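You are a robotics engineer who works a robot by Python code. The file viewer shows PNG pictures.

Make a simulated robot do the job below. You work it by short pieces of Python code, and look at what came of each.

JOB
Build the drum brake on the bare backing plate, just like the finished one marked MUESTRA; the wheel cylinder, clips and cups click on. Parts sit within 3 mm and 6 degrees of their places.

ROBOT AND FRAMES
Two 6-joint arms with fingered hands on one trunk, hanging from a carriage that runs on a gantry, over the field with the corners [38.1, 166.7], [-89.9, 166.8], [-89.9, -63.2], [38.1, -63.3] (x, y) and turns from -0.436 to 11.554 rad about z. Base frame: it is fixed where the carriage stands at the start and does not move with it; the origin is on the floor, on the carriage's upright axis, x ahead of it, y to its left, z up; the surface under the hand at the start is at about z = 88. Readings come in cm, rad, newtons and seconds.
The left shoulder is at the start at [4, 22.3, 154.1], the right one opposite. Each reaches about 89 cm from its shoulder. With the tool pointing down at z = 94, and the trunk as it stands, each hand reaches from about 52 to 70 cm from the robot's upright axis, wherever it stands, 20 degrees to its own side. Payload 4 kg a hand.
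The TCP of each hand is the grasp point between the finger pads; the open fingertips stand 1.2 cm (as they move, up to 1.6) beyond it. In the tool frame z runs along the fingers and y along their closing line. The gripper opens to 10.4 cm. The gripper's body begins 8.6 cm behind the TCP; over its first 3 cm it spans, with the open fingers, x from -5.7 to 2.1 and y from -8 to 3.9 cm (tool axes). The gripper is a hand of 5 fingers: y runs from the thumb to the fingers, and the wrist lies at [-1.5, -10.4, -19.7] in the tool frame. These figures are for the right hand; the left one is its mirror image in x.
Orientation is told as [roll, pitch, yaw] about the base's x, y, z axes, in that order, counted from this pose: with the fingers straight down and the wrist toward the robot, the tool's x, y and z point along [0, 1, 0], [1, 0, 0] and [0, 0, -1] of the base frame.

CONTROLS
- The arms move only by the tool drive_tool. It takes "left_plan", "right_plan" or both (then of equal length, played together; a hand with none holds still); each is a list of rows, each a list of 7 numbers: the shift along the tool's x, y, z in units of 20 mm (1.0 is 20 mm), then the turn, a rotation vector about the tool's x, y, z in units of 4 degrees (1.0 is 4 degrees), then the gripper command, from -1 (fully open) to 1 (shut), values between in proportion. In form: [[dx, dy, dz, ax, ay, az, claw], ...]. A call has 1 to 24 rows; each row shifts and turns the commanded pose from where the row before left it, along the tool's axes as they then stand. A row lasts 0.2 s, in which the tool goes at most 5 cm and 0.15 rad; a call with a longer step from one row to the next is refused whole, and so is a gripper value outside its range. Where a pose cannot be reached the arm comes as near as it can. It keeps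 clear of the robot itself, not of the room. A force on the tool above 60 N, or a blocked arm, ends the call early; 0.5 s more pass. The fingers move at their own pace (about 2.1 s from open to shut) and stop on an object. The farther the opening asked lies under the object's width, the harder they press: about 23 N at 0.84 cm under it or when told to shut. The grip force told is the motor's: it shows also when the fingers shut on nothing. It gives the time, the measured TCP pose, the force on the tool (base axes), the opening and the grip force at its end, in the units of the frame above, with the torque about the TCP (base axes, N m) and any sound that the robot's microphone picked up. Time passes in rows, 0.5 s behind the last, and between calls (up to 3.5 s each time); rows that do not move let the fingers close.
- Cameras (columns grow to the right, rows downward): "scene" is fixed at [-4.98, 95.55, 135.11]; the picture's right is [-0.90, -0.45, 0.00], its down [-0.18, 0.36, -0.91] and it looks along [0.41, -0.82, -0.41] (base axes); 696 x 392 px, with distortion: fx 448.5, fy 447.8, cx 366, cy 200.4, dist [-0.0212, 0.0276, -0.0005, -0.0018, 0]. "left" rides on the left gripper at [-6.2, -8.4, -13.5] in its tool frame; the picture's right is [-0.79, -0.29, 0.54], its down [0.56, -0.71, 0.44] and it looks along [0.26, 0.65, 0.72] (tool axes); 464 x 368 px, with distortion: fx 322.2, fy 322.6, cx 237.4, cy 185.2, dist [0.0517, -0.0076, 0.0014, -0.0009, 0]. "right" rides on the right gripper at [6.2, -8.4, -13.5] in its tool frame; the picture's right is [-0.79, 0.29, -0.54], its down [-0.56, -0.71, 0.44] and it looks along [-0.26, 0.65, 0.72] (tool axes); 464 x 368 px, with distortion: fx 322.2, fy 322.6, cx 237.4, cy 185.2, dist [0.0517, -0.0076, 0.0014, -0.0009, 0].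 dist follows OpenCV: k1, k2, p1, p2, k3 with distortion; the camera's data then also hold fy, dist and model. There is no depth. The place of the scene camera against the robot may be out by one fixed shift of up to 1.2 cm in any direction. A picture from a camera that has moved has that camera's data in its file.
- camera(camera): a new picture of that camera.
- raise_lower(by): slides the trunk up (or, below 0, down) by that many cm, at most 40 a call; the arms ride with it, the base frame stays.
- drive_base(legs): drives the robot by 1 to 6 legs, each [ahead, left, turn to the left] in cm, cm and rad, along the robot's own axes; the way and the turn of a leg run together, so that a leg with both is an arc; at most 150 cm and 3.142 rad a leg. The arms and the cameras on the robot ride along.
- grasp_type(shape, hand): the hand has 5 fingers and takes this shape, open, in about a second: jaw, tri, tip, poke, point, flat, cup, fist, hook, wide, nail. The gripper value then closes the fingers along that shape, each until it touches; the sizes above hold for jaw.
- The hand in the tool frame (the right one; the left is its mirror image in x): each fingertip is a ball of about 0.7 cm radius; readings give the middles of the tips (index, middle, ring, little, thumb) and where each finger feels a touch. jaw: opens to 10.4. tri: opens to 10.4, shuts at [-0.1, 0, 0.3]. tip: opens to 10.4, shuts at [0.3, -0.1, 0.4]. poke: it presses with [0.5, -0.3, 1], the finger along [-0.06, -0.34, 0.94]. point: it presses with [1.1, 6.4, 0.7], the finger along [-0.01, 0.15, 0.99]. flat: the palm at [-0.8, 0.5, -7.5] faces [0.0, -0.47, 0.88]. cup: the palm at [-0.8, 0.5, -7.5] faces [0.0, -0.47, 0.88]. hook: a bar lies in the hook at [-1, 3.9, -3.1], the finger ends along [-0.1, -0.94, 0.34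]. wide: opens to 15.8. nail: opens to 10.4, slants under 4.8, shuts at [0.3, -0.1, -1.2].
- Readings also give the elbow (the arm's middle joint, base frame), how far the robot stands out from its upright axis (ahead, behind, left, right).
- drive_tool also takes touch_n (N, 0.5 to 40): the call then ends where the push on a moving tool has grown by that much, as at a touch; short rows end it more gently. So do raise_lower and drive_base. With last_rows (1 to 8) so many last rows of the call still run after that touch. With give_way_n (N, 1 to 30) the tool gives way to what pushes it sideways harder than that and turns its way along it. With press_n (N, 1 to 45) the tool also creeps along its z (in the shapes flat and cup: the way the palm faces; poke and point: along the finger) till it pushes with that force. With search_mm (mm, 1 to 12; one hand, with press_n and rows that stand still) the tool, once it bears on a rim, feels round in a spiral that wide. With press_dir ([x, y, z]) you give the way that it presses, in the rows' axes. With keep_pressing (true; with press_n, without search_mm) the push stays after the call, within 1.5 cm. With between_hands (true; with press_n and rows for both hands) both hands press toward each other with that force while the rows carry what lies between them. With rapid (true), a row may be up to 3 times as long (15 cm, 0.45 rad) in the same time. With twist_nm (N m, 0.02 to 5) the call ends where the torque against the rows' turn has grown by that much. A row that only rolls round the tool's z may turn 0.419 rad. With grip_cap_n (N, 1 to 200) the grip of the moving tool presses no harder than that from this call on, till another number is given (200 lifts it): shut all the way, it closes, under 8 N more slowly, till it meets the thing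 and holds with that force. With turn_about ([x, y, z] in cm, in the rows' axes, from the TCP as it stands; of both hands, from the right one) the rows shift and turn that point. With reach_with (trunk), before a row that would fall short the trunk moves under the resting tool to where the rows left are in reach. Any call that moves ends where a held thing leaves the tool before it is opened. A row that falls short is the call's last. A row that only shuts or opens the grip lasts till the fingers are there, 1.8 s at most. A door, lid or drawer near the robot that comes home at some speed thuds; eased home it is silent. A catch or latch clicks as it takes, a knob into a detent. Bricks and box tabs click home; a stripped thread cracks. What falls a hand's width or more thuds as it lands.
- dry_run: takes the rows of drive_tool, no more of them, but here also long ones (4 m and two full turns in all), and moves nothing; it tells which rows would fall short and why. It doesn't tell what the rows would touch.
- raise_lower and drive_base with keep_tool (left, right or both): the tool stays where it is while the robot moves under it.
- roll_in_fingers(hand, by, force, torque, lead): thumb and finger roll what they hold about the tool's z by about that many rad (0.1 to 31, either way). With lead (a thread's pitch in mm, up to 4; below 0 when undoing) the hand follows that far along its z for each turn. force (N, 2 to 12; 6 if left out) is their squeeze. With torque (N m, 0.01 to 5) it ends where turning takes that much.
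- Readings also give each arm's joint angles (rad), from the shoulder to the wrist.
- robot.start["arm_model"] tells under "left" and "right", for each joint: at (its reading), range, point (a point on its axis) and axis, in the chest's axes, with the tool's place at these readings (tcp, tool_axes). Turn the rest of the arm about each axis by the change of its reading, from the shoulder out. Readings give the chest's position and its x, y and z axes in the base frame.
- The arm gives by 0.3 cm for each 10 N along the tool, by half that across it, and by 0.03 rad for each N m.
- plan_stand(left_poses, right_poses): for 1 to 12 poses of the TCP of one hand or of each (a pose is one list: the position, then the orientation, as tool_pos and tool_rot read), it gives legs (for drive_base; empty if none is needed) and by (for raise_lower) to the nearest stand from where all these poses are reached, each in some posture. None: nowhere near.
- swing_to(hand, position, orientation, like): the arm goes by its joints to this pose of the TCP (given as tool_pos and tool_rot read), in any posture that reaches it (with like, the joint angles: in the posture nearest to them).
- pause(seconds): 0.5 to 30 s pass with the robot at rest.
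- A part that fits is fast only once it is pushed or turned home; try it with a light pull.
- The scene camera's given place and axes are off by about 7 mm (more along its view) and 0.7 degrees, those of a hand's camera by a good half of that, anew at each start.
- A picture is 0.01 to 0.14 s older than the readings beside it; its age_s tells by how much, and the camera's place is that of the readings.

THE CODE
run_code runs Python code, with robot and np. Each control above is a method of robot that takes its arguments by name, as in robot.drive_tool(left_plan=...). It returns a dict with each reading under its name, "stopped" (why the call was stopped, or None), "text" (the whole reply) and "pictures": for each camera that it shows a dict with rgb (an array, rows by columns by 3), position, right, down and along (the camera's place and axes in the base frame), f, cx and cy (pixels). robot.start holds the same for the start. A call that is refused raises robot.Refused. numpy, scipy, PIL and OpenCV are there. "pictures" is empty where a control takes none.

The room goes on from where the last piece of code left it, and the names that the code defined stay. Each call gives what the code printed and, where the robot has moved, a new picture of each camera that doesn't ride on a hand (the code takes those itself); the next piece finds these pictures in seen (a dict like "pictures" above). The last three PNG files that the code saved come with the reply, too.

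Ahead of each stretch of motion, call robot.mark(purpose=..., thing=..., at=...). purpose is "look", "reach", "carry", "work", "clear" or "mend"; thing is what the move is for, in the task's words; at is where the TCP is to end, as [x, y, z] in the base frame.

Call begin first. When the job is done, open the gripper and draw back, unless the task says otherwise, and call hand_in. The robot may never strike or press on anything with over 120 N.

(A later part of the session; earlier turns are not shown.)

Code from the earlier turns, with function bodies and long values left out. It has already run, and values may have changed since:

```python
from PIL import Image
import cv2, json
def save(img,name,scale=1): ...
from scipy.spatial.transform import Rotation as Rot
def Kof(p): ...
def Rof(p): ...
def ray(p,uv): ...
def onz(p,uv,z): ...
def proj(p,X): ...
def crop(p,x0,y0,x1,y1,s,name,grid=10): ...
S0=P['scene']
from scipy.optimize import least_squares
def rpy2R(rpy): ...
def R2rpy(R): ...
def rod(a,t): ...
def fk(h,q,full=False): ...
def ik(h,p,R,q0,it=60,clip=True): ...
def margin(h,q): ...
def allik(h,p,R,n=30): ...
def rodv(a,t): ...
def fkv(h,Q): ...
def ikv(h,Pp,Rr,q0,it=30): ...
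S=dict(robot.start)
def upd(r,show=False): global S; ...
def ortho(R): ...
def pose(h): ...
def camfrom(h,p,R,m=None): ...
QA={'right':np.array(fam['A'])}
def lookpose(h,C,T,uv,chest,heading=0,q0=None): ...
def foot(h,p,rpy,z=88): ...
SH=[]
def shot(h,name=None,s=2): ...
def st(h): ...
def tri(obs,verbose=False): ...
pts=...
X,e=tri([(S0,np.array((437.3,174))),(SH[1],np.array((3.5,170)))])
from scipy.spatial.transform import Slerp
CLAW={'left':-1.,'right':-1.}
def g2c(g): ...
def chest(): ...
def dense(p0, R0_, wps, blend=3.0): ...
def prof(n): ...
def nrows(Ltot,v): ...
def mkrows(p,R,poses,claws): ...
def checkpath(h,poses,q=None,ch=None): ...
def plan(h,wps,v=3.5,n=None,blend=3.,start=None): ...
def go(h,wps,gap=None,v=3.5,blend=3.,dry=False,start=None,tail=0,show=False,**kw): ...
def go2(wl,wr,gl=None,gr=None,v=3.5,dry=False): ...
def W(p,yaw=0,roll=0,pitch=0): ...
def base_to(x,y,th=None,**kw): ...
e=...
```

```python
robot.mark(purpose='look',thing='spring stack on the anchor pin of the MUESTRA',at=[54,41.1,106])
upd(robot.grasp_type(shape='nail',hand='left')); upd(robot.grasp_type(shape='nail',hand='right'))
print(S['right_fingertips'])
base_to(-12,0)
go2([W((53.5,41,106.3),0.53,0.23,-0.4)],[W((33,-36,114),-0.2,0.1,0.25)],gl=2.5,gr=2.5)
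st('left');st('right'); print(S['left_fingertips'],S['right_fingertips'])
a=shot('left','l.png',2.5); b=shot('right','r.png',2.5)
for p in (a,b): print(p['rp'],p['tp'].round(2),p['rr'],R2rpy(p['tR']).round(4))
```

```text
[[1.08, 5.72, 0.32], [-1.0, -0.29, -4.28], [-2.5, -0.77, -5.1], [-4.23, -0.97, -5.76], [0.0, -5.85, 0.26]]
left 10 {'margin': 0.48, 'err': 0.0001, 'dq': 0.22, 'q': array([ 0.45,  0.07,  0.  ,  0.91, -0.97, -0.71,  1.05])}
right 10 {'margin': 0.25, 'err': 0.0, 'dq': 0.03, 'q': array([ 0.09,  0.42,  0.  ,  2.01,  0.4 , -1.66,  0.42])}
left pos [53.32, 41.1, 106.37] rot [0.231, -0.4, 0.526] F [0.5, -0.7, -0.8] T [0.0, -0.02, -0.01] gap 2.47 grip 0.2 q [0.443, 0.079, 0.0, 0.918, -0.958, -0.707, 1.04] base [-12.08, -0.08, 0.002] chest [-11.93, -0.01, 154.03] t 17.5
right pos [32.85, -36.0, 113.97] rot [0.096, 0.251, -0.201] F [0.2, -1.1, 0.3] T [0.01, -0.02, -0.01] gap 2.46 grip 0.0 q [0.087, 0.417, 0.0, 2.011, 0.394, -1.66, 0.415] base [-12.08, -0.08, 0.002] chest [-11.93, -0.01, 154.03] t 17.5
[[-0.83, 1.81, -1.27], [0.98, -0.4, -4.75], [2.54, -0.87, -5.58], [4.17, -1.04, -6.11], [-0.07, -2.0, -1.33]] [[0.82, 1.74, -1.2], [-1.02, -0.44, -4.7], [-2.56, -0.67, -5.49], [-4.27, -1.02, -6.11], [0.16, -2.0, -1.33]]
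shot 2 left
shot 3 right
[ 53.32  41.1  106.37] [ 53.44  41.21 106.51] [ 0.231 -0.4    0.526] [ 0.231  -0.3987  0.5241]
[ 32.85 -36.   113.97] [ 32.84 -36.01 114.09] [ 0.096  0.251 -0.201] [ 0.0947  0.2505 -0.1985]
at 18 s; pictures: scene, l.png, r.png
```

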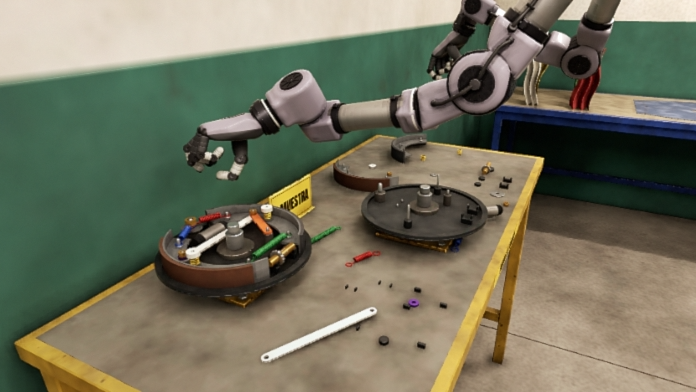

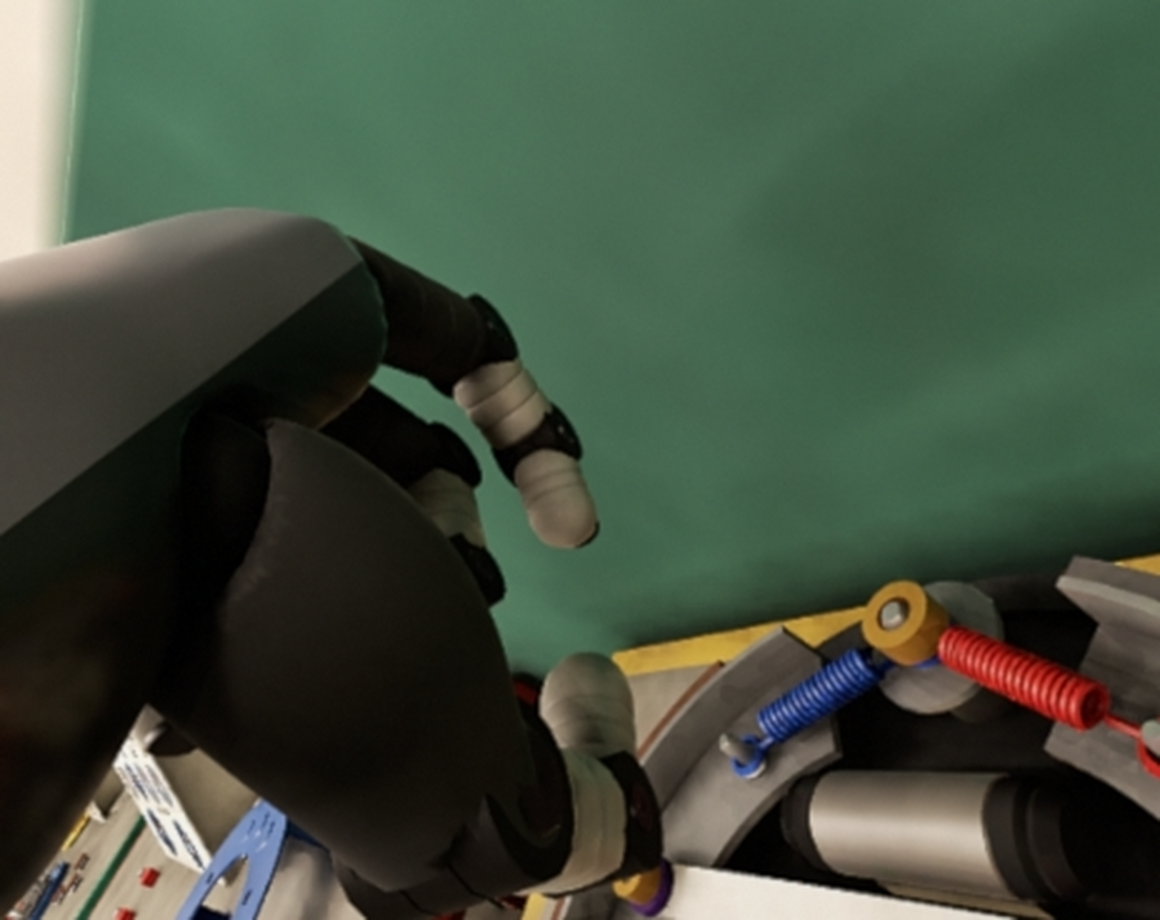

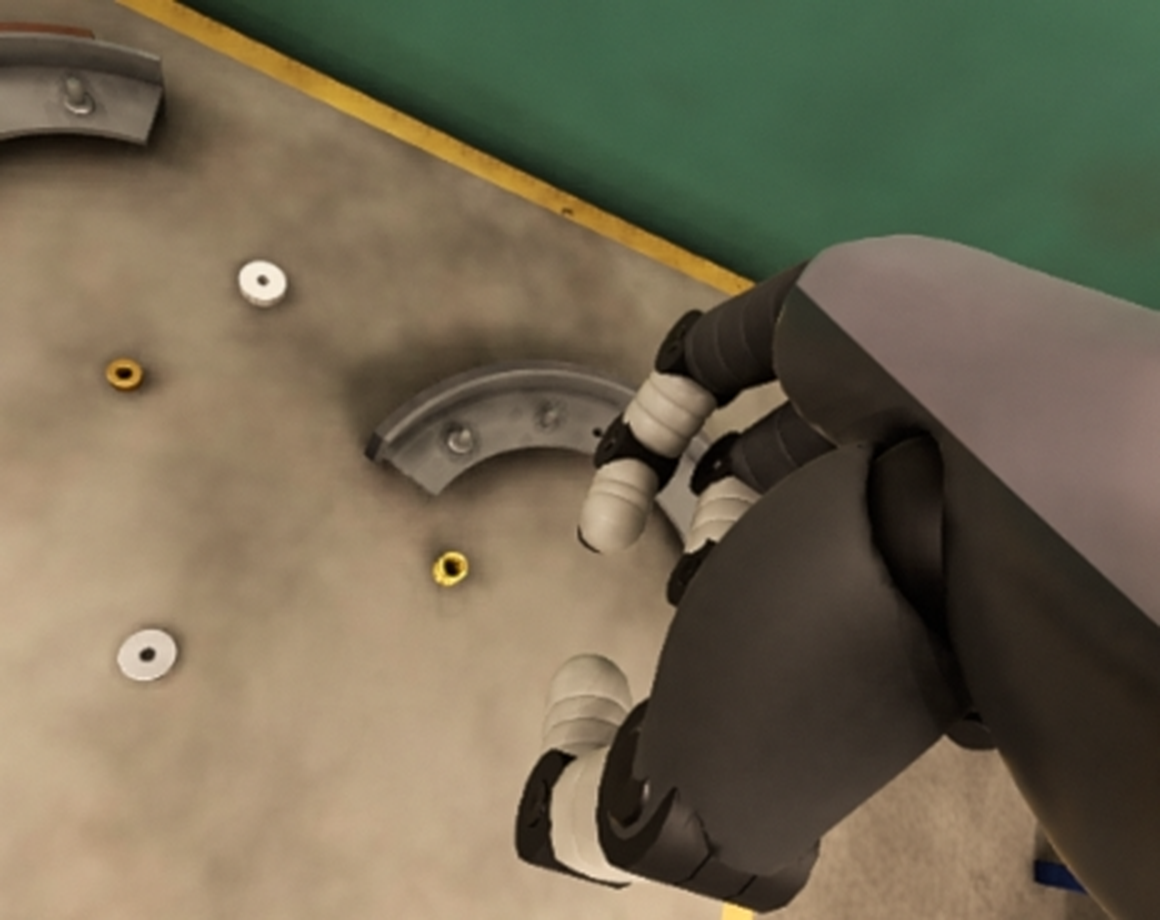

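```python
crop(SH[2],275,215,464,368,7.5,'a.png')
crop(SH[3],135,135,295,245,8,'b.png')
crop(SH[1],135,25,265,155,8,'c.png')
```

```text
at 18 s; pictures: a.png, b.png, c.png
```

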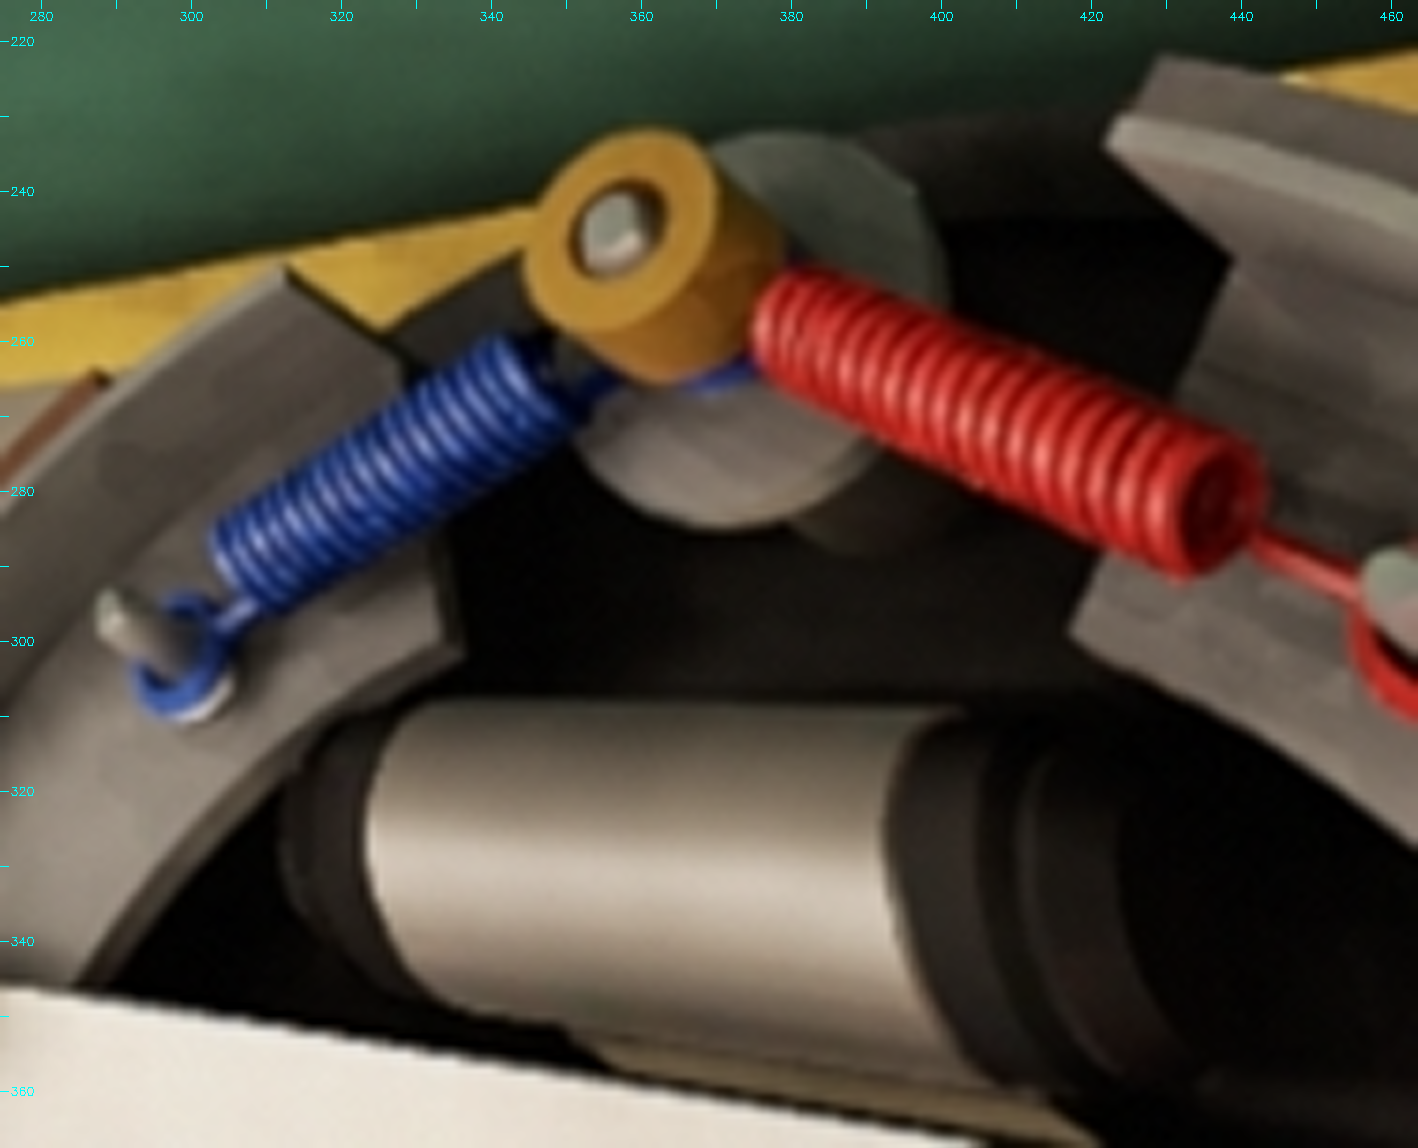

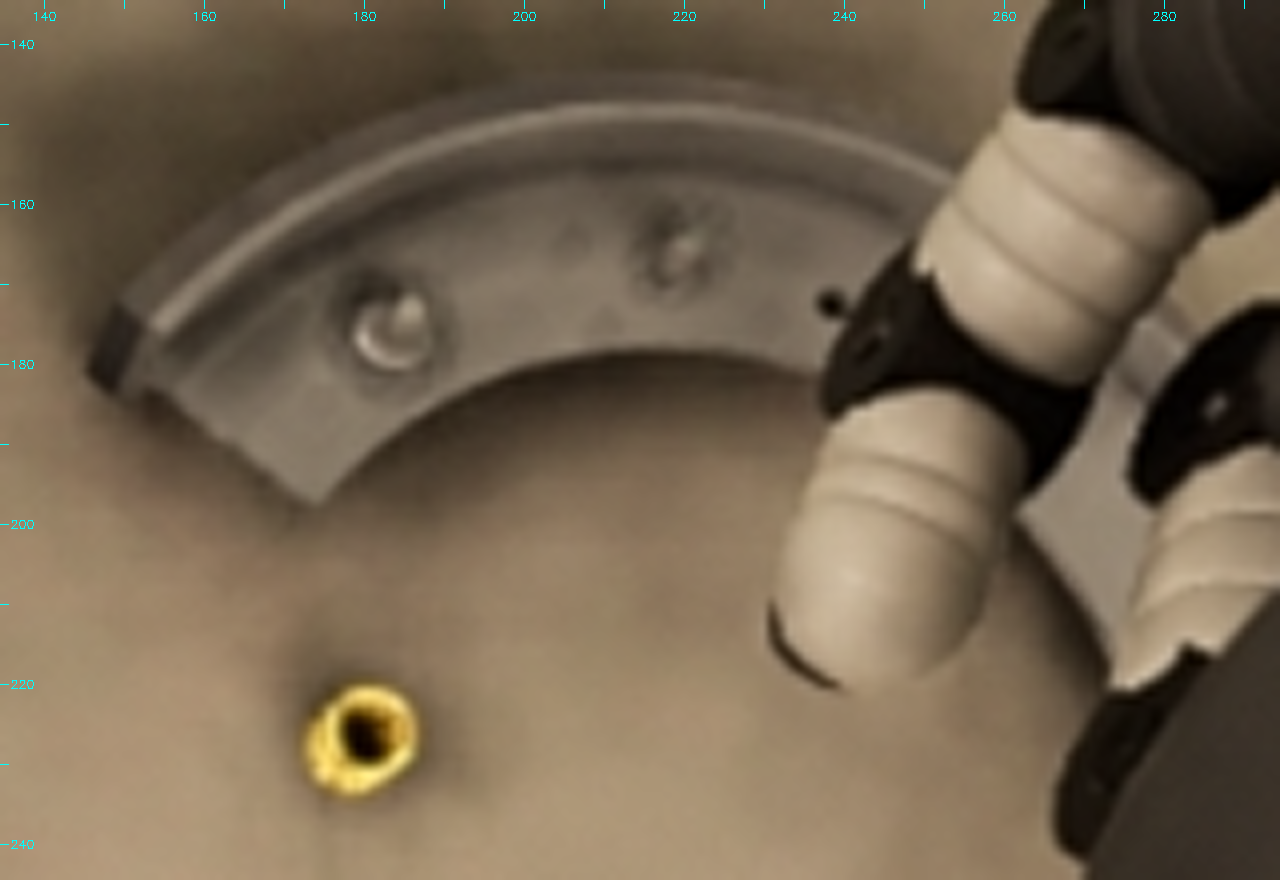

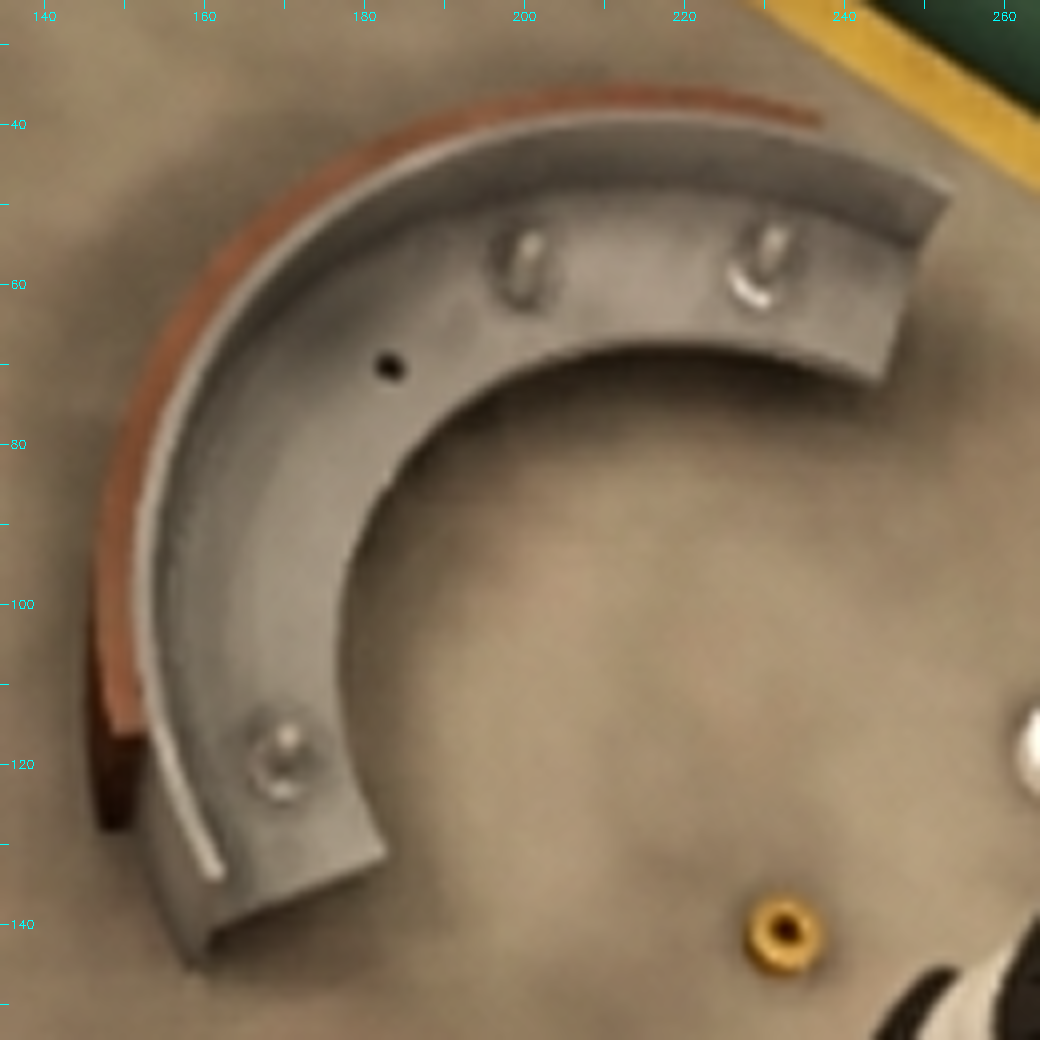

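```python
robot.mark(purpose='look',thing='lever, washer and clip hidden behind the plates',at=[18,-22,106])
base_to(-20,14)
b=shot('right','r0.png',2)
for h,p,rpy in [('right',(18,-22,106),(0.0,-0.05,1.15)),('left',(37,33,113),(0.0,0.15,-0.35))]:
    print(h,foot(h,p,rpy))
go2([W((37,33,113),-0.35,0,0.15)],[W((18,-22,106),1.15,0,-0.05)])
st('left');st('right')
a=shot('left','l.png',2.5); b=shot('right','r.png',2.5)
```

```text
shot 4 right
right ([8.6, -27.7, 119.0], [[1.0, 12.0], [35.0, 44.0], [30.0, -13.0], [22.0, -26.0], [10.0, -25.0], [6.0, -11.0]])
left ([29.0, 29.3, 127.6], [[48.0, -3.0], [86.0, 5.0], [52.0, 39.0], [36.0, 44.0], [25.0, 31.0], [35.0, 16.0]])
left 15 {'margin': 0.25, 'err': 0.0001, 'dq': 0.17, 'q': array([ 0.43, -0.15,  0.  ,  1.59,  0.01, -1.55, -0.32])}
right 15 {'margin': 0.36, 'err': 0.0, 'dq': 0.15, 'q': array([-0.18,  0.78,  0.  ,  1.88,  1.35, -1.22, -1.03])}
left pos [37.02, 32.75, 112.9] rot [0.002, 0.151, -0.346] F [0.2, 0.1, -0.3] T [0.01, -0.02, 0.0] gap 2.48 grip 0.1 q [0.429, -0.157, 0.0, 1.587, 0.003, -1.545, -0.314] base [-20.26, 13.86, -0.003] chest [-19.89, 14.07, 154.05] t 23.3
right pos [17.88, -22.17, 105.99] rot [0.005, -0.047, 1.149] F [-0.3, -0.2, 0.3] T [-0.02, 0.03, -0.02] gap 2.46 grip 0.1 q [-0.168, 0.773, 0.0, 1.871, 1.344, -1.227, -1.03] base [-20.26, 13.86, -0.003] chest [-19.89, 14.07, 154.05] t 23.3
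shot 5 left
shot 6 right
at 23 s; pictures: scene, r0.png, l.png, r.png
```

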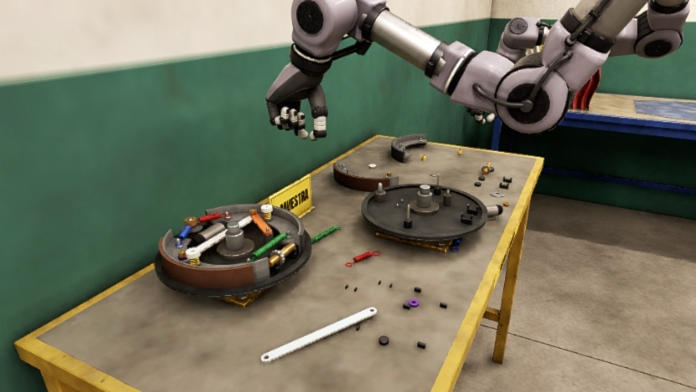

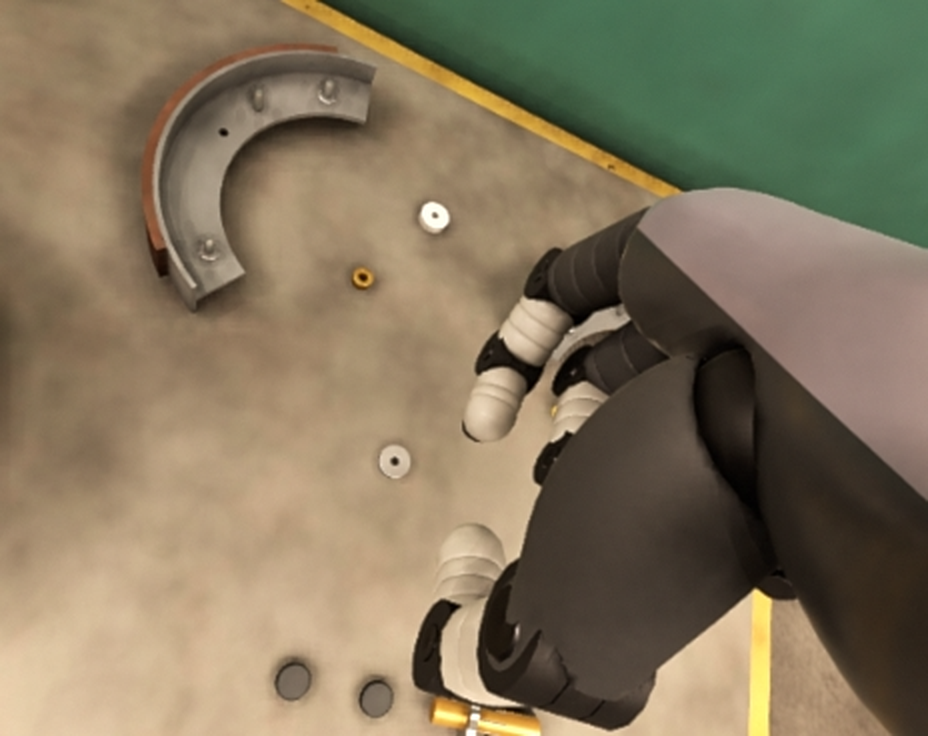

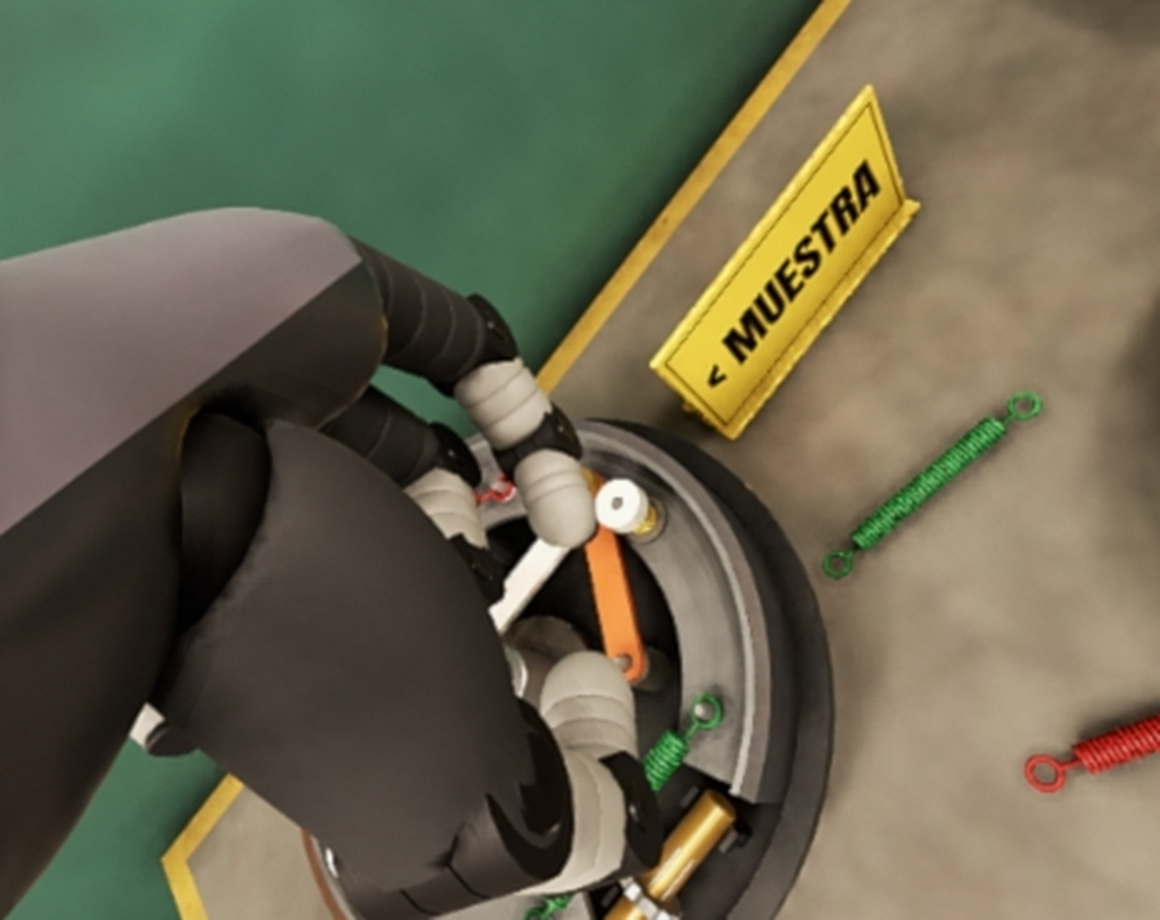

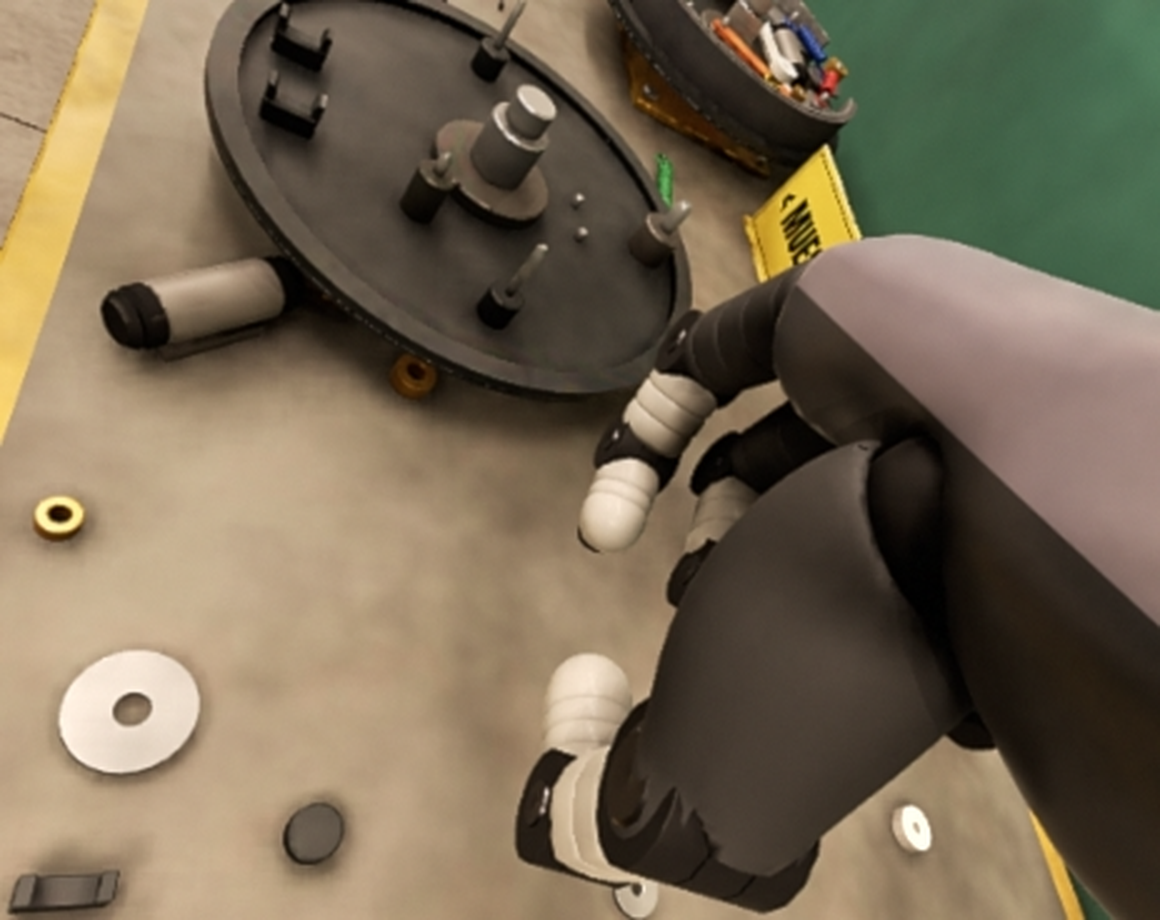

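```python
def bright(p,g=0.55): return (255*(p['rgb']/255.)**g).astype(np.uint8)
crop(bright(SH[6]),30,70,200,175,8,'a.png')
crop(bright(SH[6],.7),75,0,290,165,6.5,'b.png')
crop(bright(S0,.6),355,195,510,262,9,'c.png')
for n,uv,z in [('clipA',(165.5,149),88.8),('orange',(128,118),88.3),('clipB',(23.5,206),88.6),('oval',(53,284),88.2)]: print(n,onz(SH[6],uv,z).round(1))
```

```text
clipA [20.8 -2.3 88.8]
orange [16.1  1.1 88.3]
clipB [  8.4 -12.9  88.6]
oval [ 11.9 -19.2  88.2]
at 23 s; pictures: a.png, b.png, c.png
```

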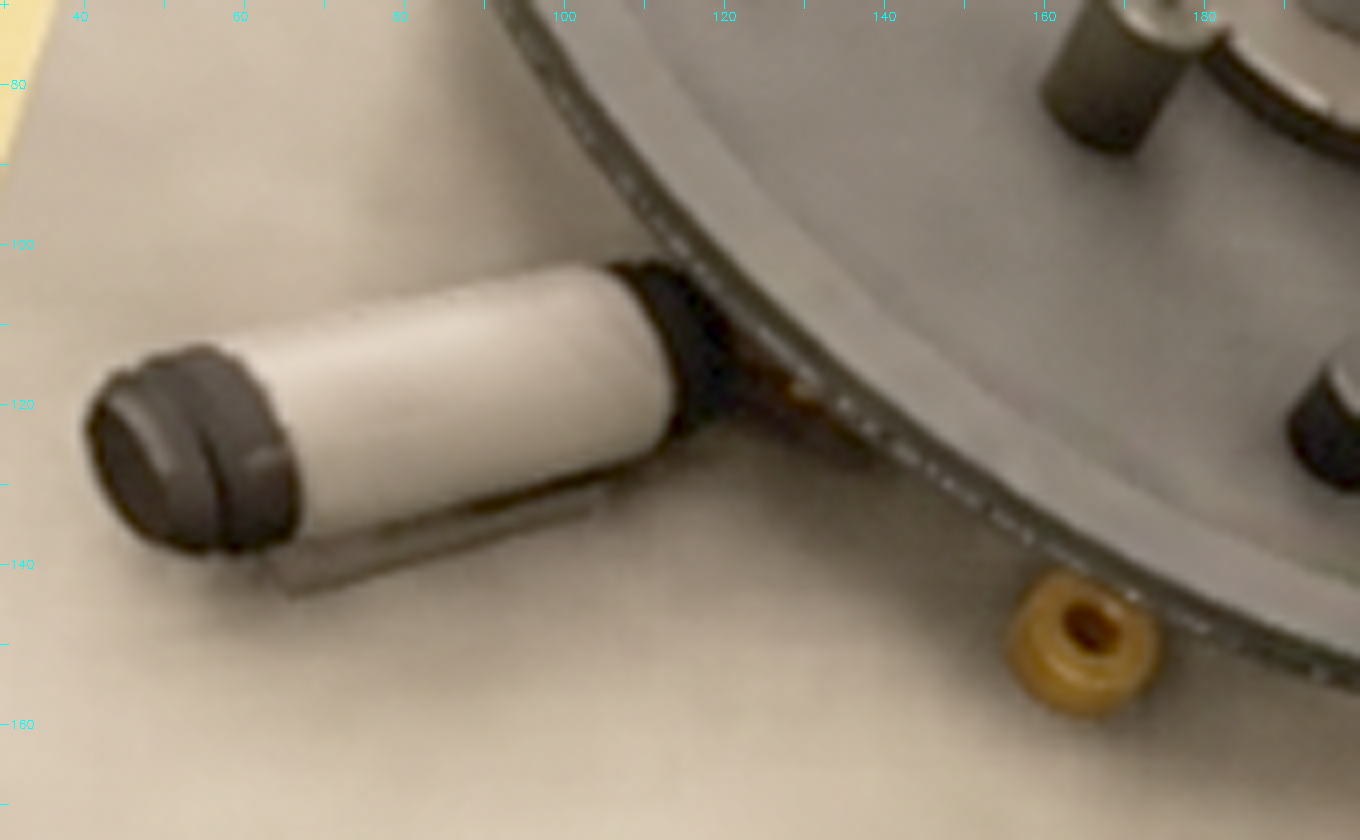

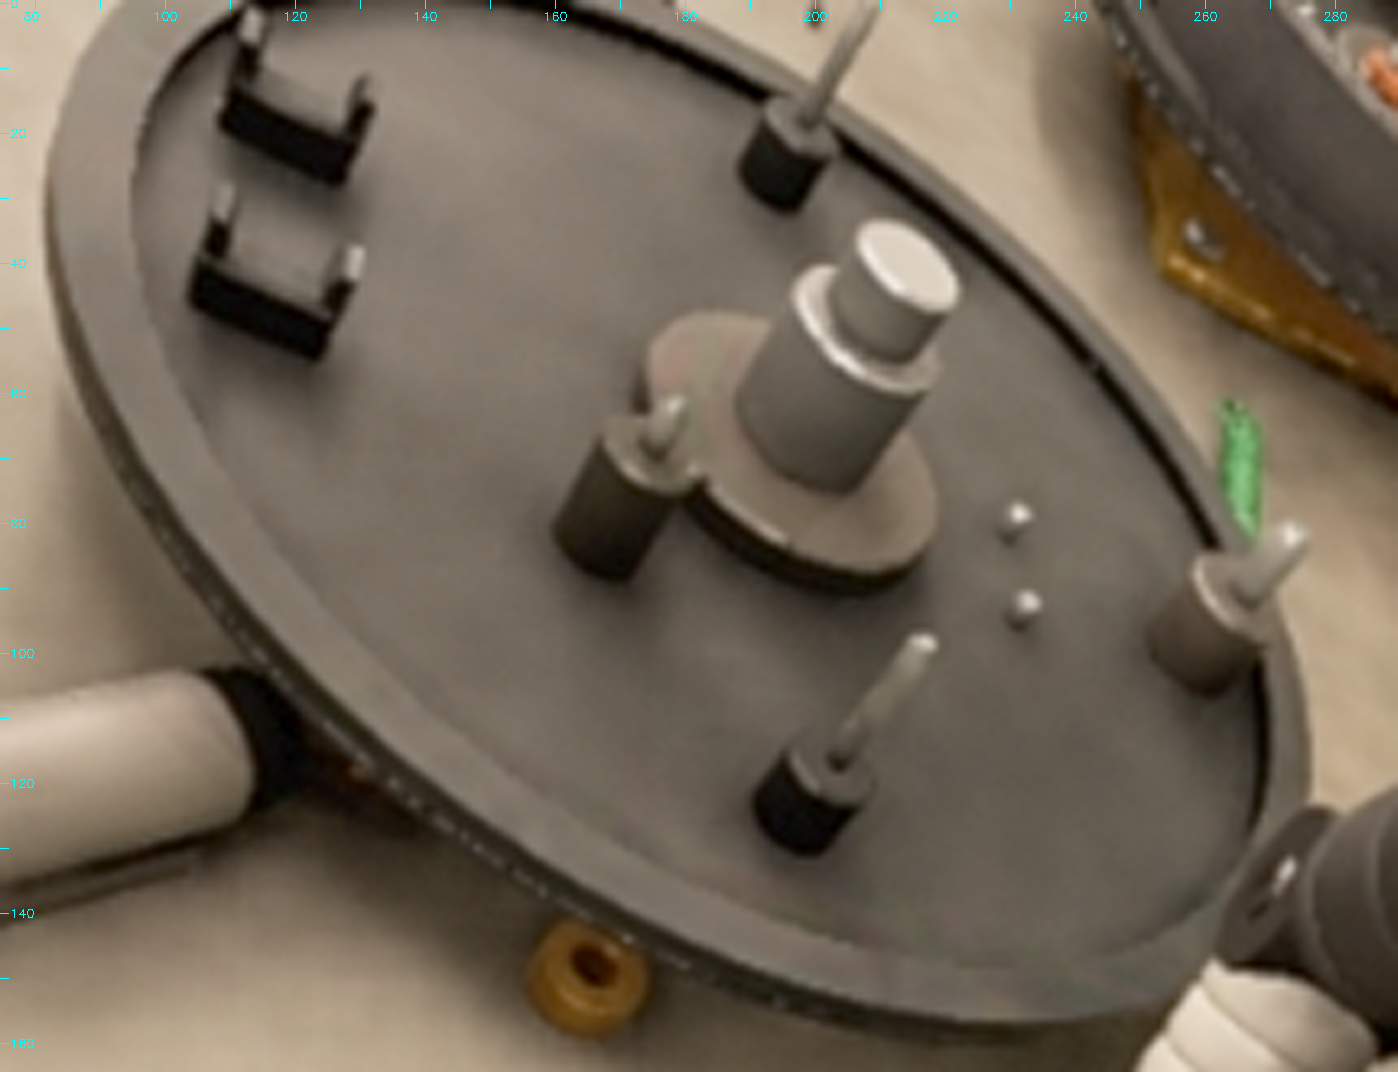

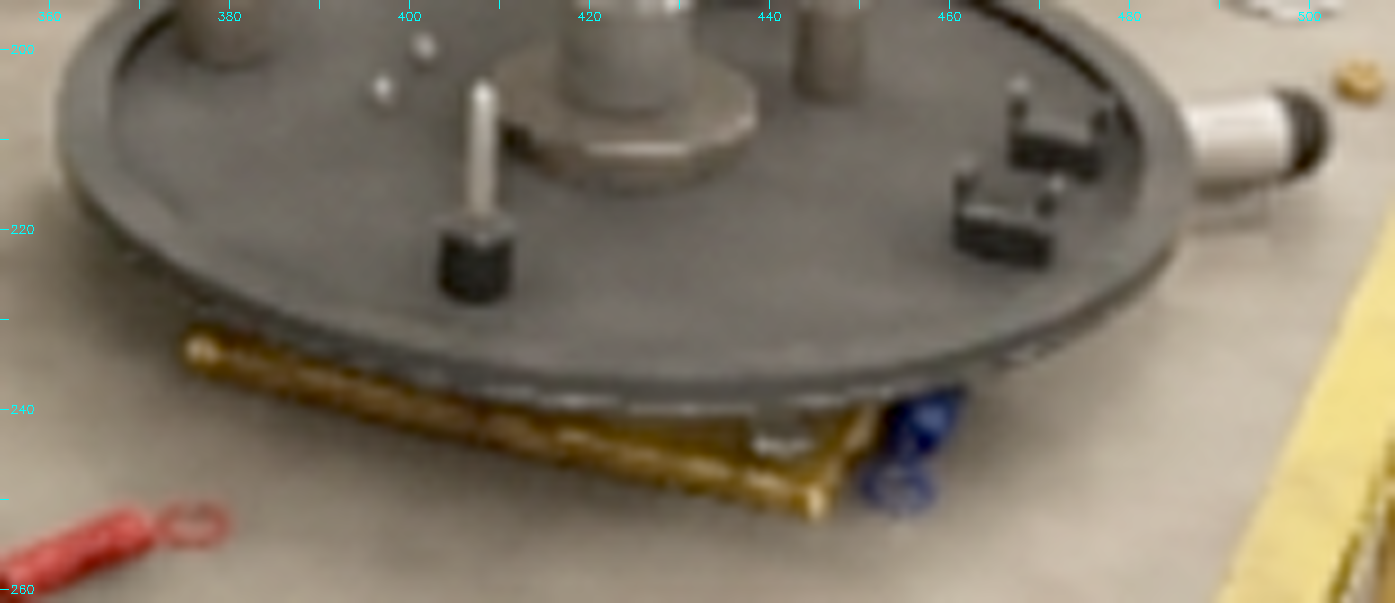

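```python
S0['h']='scene'; S0['i']='S'; S0['nom']={k:S0[k].copy() for k in ['position','right','down','along']}
def getp(i): return S0 if i=='S' else SH[i]
def patch(p,uv,r=11,s=9,label='',marks=(),g=0.8):
    u0,v0=int(round(uv[0])),int(round(uv[1]))
    im=cv2.copyMakeBorder(bright(p,g),60,60,60,60,cv2.BORDER_CONSTANT)[v0-r+60:v0+r+61,u0-r+60:u0+r+61]
    im=np.ascontiguousarray(cv2.resize(im,None,fx=s,fy=s,interpolation=cv2.INTER_CUBIC))
    for k in range(-r,r+1):
        X=int((k+r+.5)*s)
        if (u0+k)%5==0: cv2.line(im,(X,im.shape[0]-6),(X,im.shape[0]),(0,255,255),1); cv2.putText(im,str(u0+k),(X-11,im.shape[0]-8),0,.33,(0,255,255),1)
        if (v0+k)%5==0: cv2.line(im,(0,X),(6,X),(0,255,255),1); cv2.putText(im,str(v0+k),(7,X+3),0,.33,(0,255,255),1)
    for m in marks:
        cv2.drawMarker(im,(int((m[0]-u0+r+.5)*s),int((m[1]-v0+r+.5)*s)),(255,0,255),cv2.MARKER_CROSS,7,1)
    cv2.putText(im,label,(30,12),0,.42,(0,255,0),1); im[:1]=255; im[:,:1]=255
    return im
def montage(ims,name,cols=7):
    while len(ims)%cols: ims.append(np.zeros_like(ims[0]))
    Image.fromarray(np.vstack([np.hstack(ims[i:i+cols]) for i in range(0,len(ims),cols)])).save(name)
def darkc(p,uv,r=3.5,sign=-1):
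    g=p['rgb'].astype(float).mean(2); uv=np.array(uv,float)
    for it in range(5):
        u0,v0=int(round(uv[0])),int(round(uv[1])); R=int(r)+2
        yy,xx=np.mgrid[max(0,v0-R):min(g.shape[0],v0+R+1),max(0,u0-R):min(g.shape[1],u0+R+1)]
        a=sign*g[yy,xx]; d=np.hypot(xx-uv[0],yy-uv[1]); m=d<=r
        lo=np.median(a[(d>r-1)&(d<=r+.7)]); hi=a[m].max()
        w=np.clip((a-lo)/(hi-lo+1e-6)-.3,0,.4)*m
        uv=np.array([(w*xx).sum(),(w*yy).sum()])/w.sum()
    return uv
OBS={}
def add(name,i,uv,sig=0.5): OBS.setdefault(name,{})[i]=(np.array(uv,float),sig)
auto={'washer':{1:(235,226),3:(59,262),4:(197,230.5),6:(255,355)},
 'cup2':{1:(269.5,118),3:(105,112),4:(217.5,107.5),6:(365,331)},
 'clipS1':{1:(233,140.5),3:(49.5,149),4:(181,138)},
 'bhole':{1:(183,70),4:(111.5,66)},
 'oval':{1:(120,355),6:(53,284)},
 'clipS2':{6:(23.5,205)},}
ims=[]
for n,d in auto.items():
    for i,uv in d.items():
        r={'oval':9 if i==6 else 7.5,'clipS2':5.5}.get(n,4 if i==3 else 3.3)
        c=darkc(SH[i],uv,r); add(n,i,c,0.25); ims.append(patch(SH[i],c,label=f'{n} {i}',marks=[c]))
for n,i,uv in [('pinR',1,(3.5,170)),('bp1',1,(231,54)),('bp1',3,(29,35)),('bp1',4,(164.5,42)),('bp2',1,(201,55)),('bp2',4,(129,45)),('bp3',1,(170.5,116.5)),('bp3',4,(103.5,121)),('disc1',1,(176,314)),('disc1',4,(146.5,339)),('disc1',6,(125,332)),('ys2',1,(368,305))]:
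    ims.append(patch(SH[i],uv,label=f'{n} {i}',marks=[uv]))
montage(ims,'a.png')
```

```text
at 23 s; pictures: a.png
```

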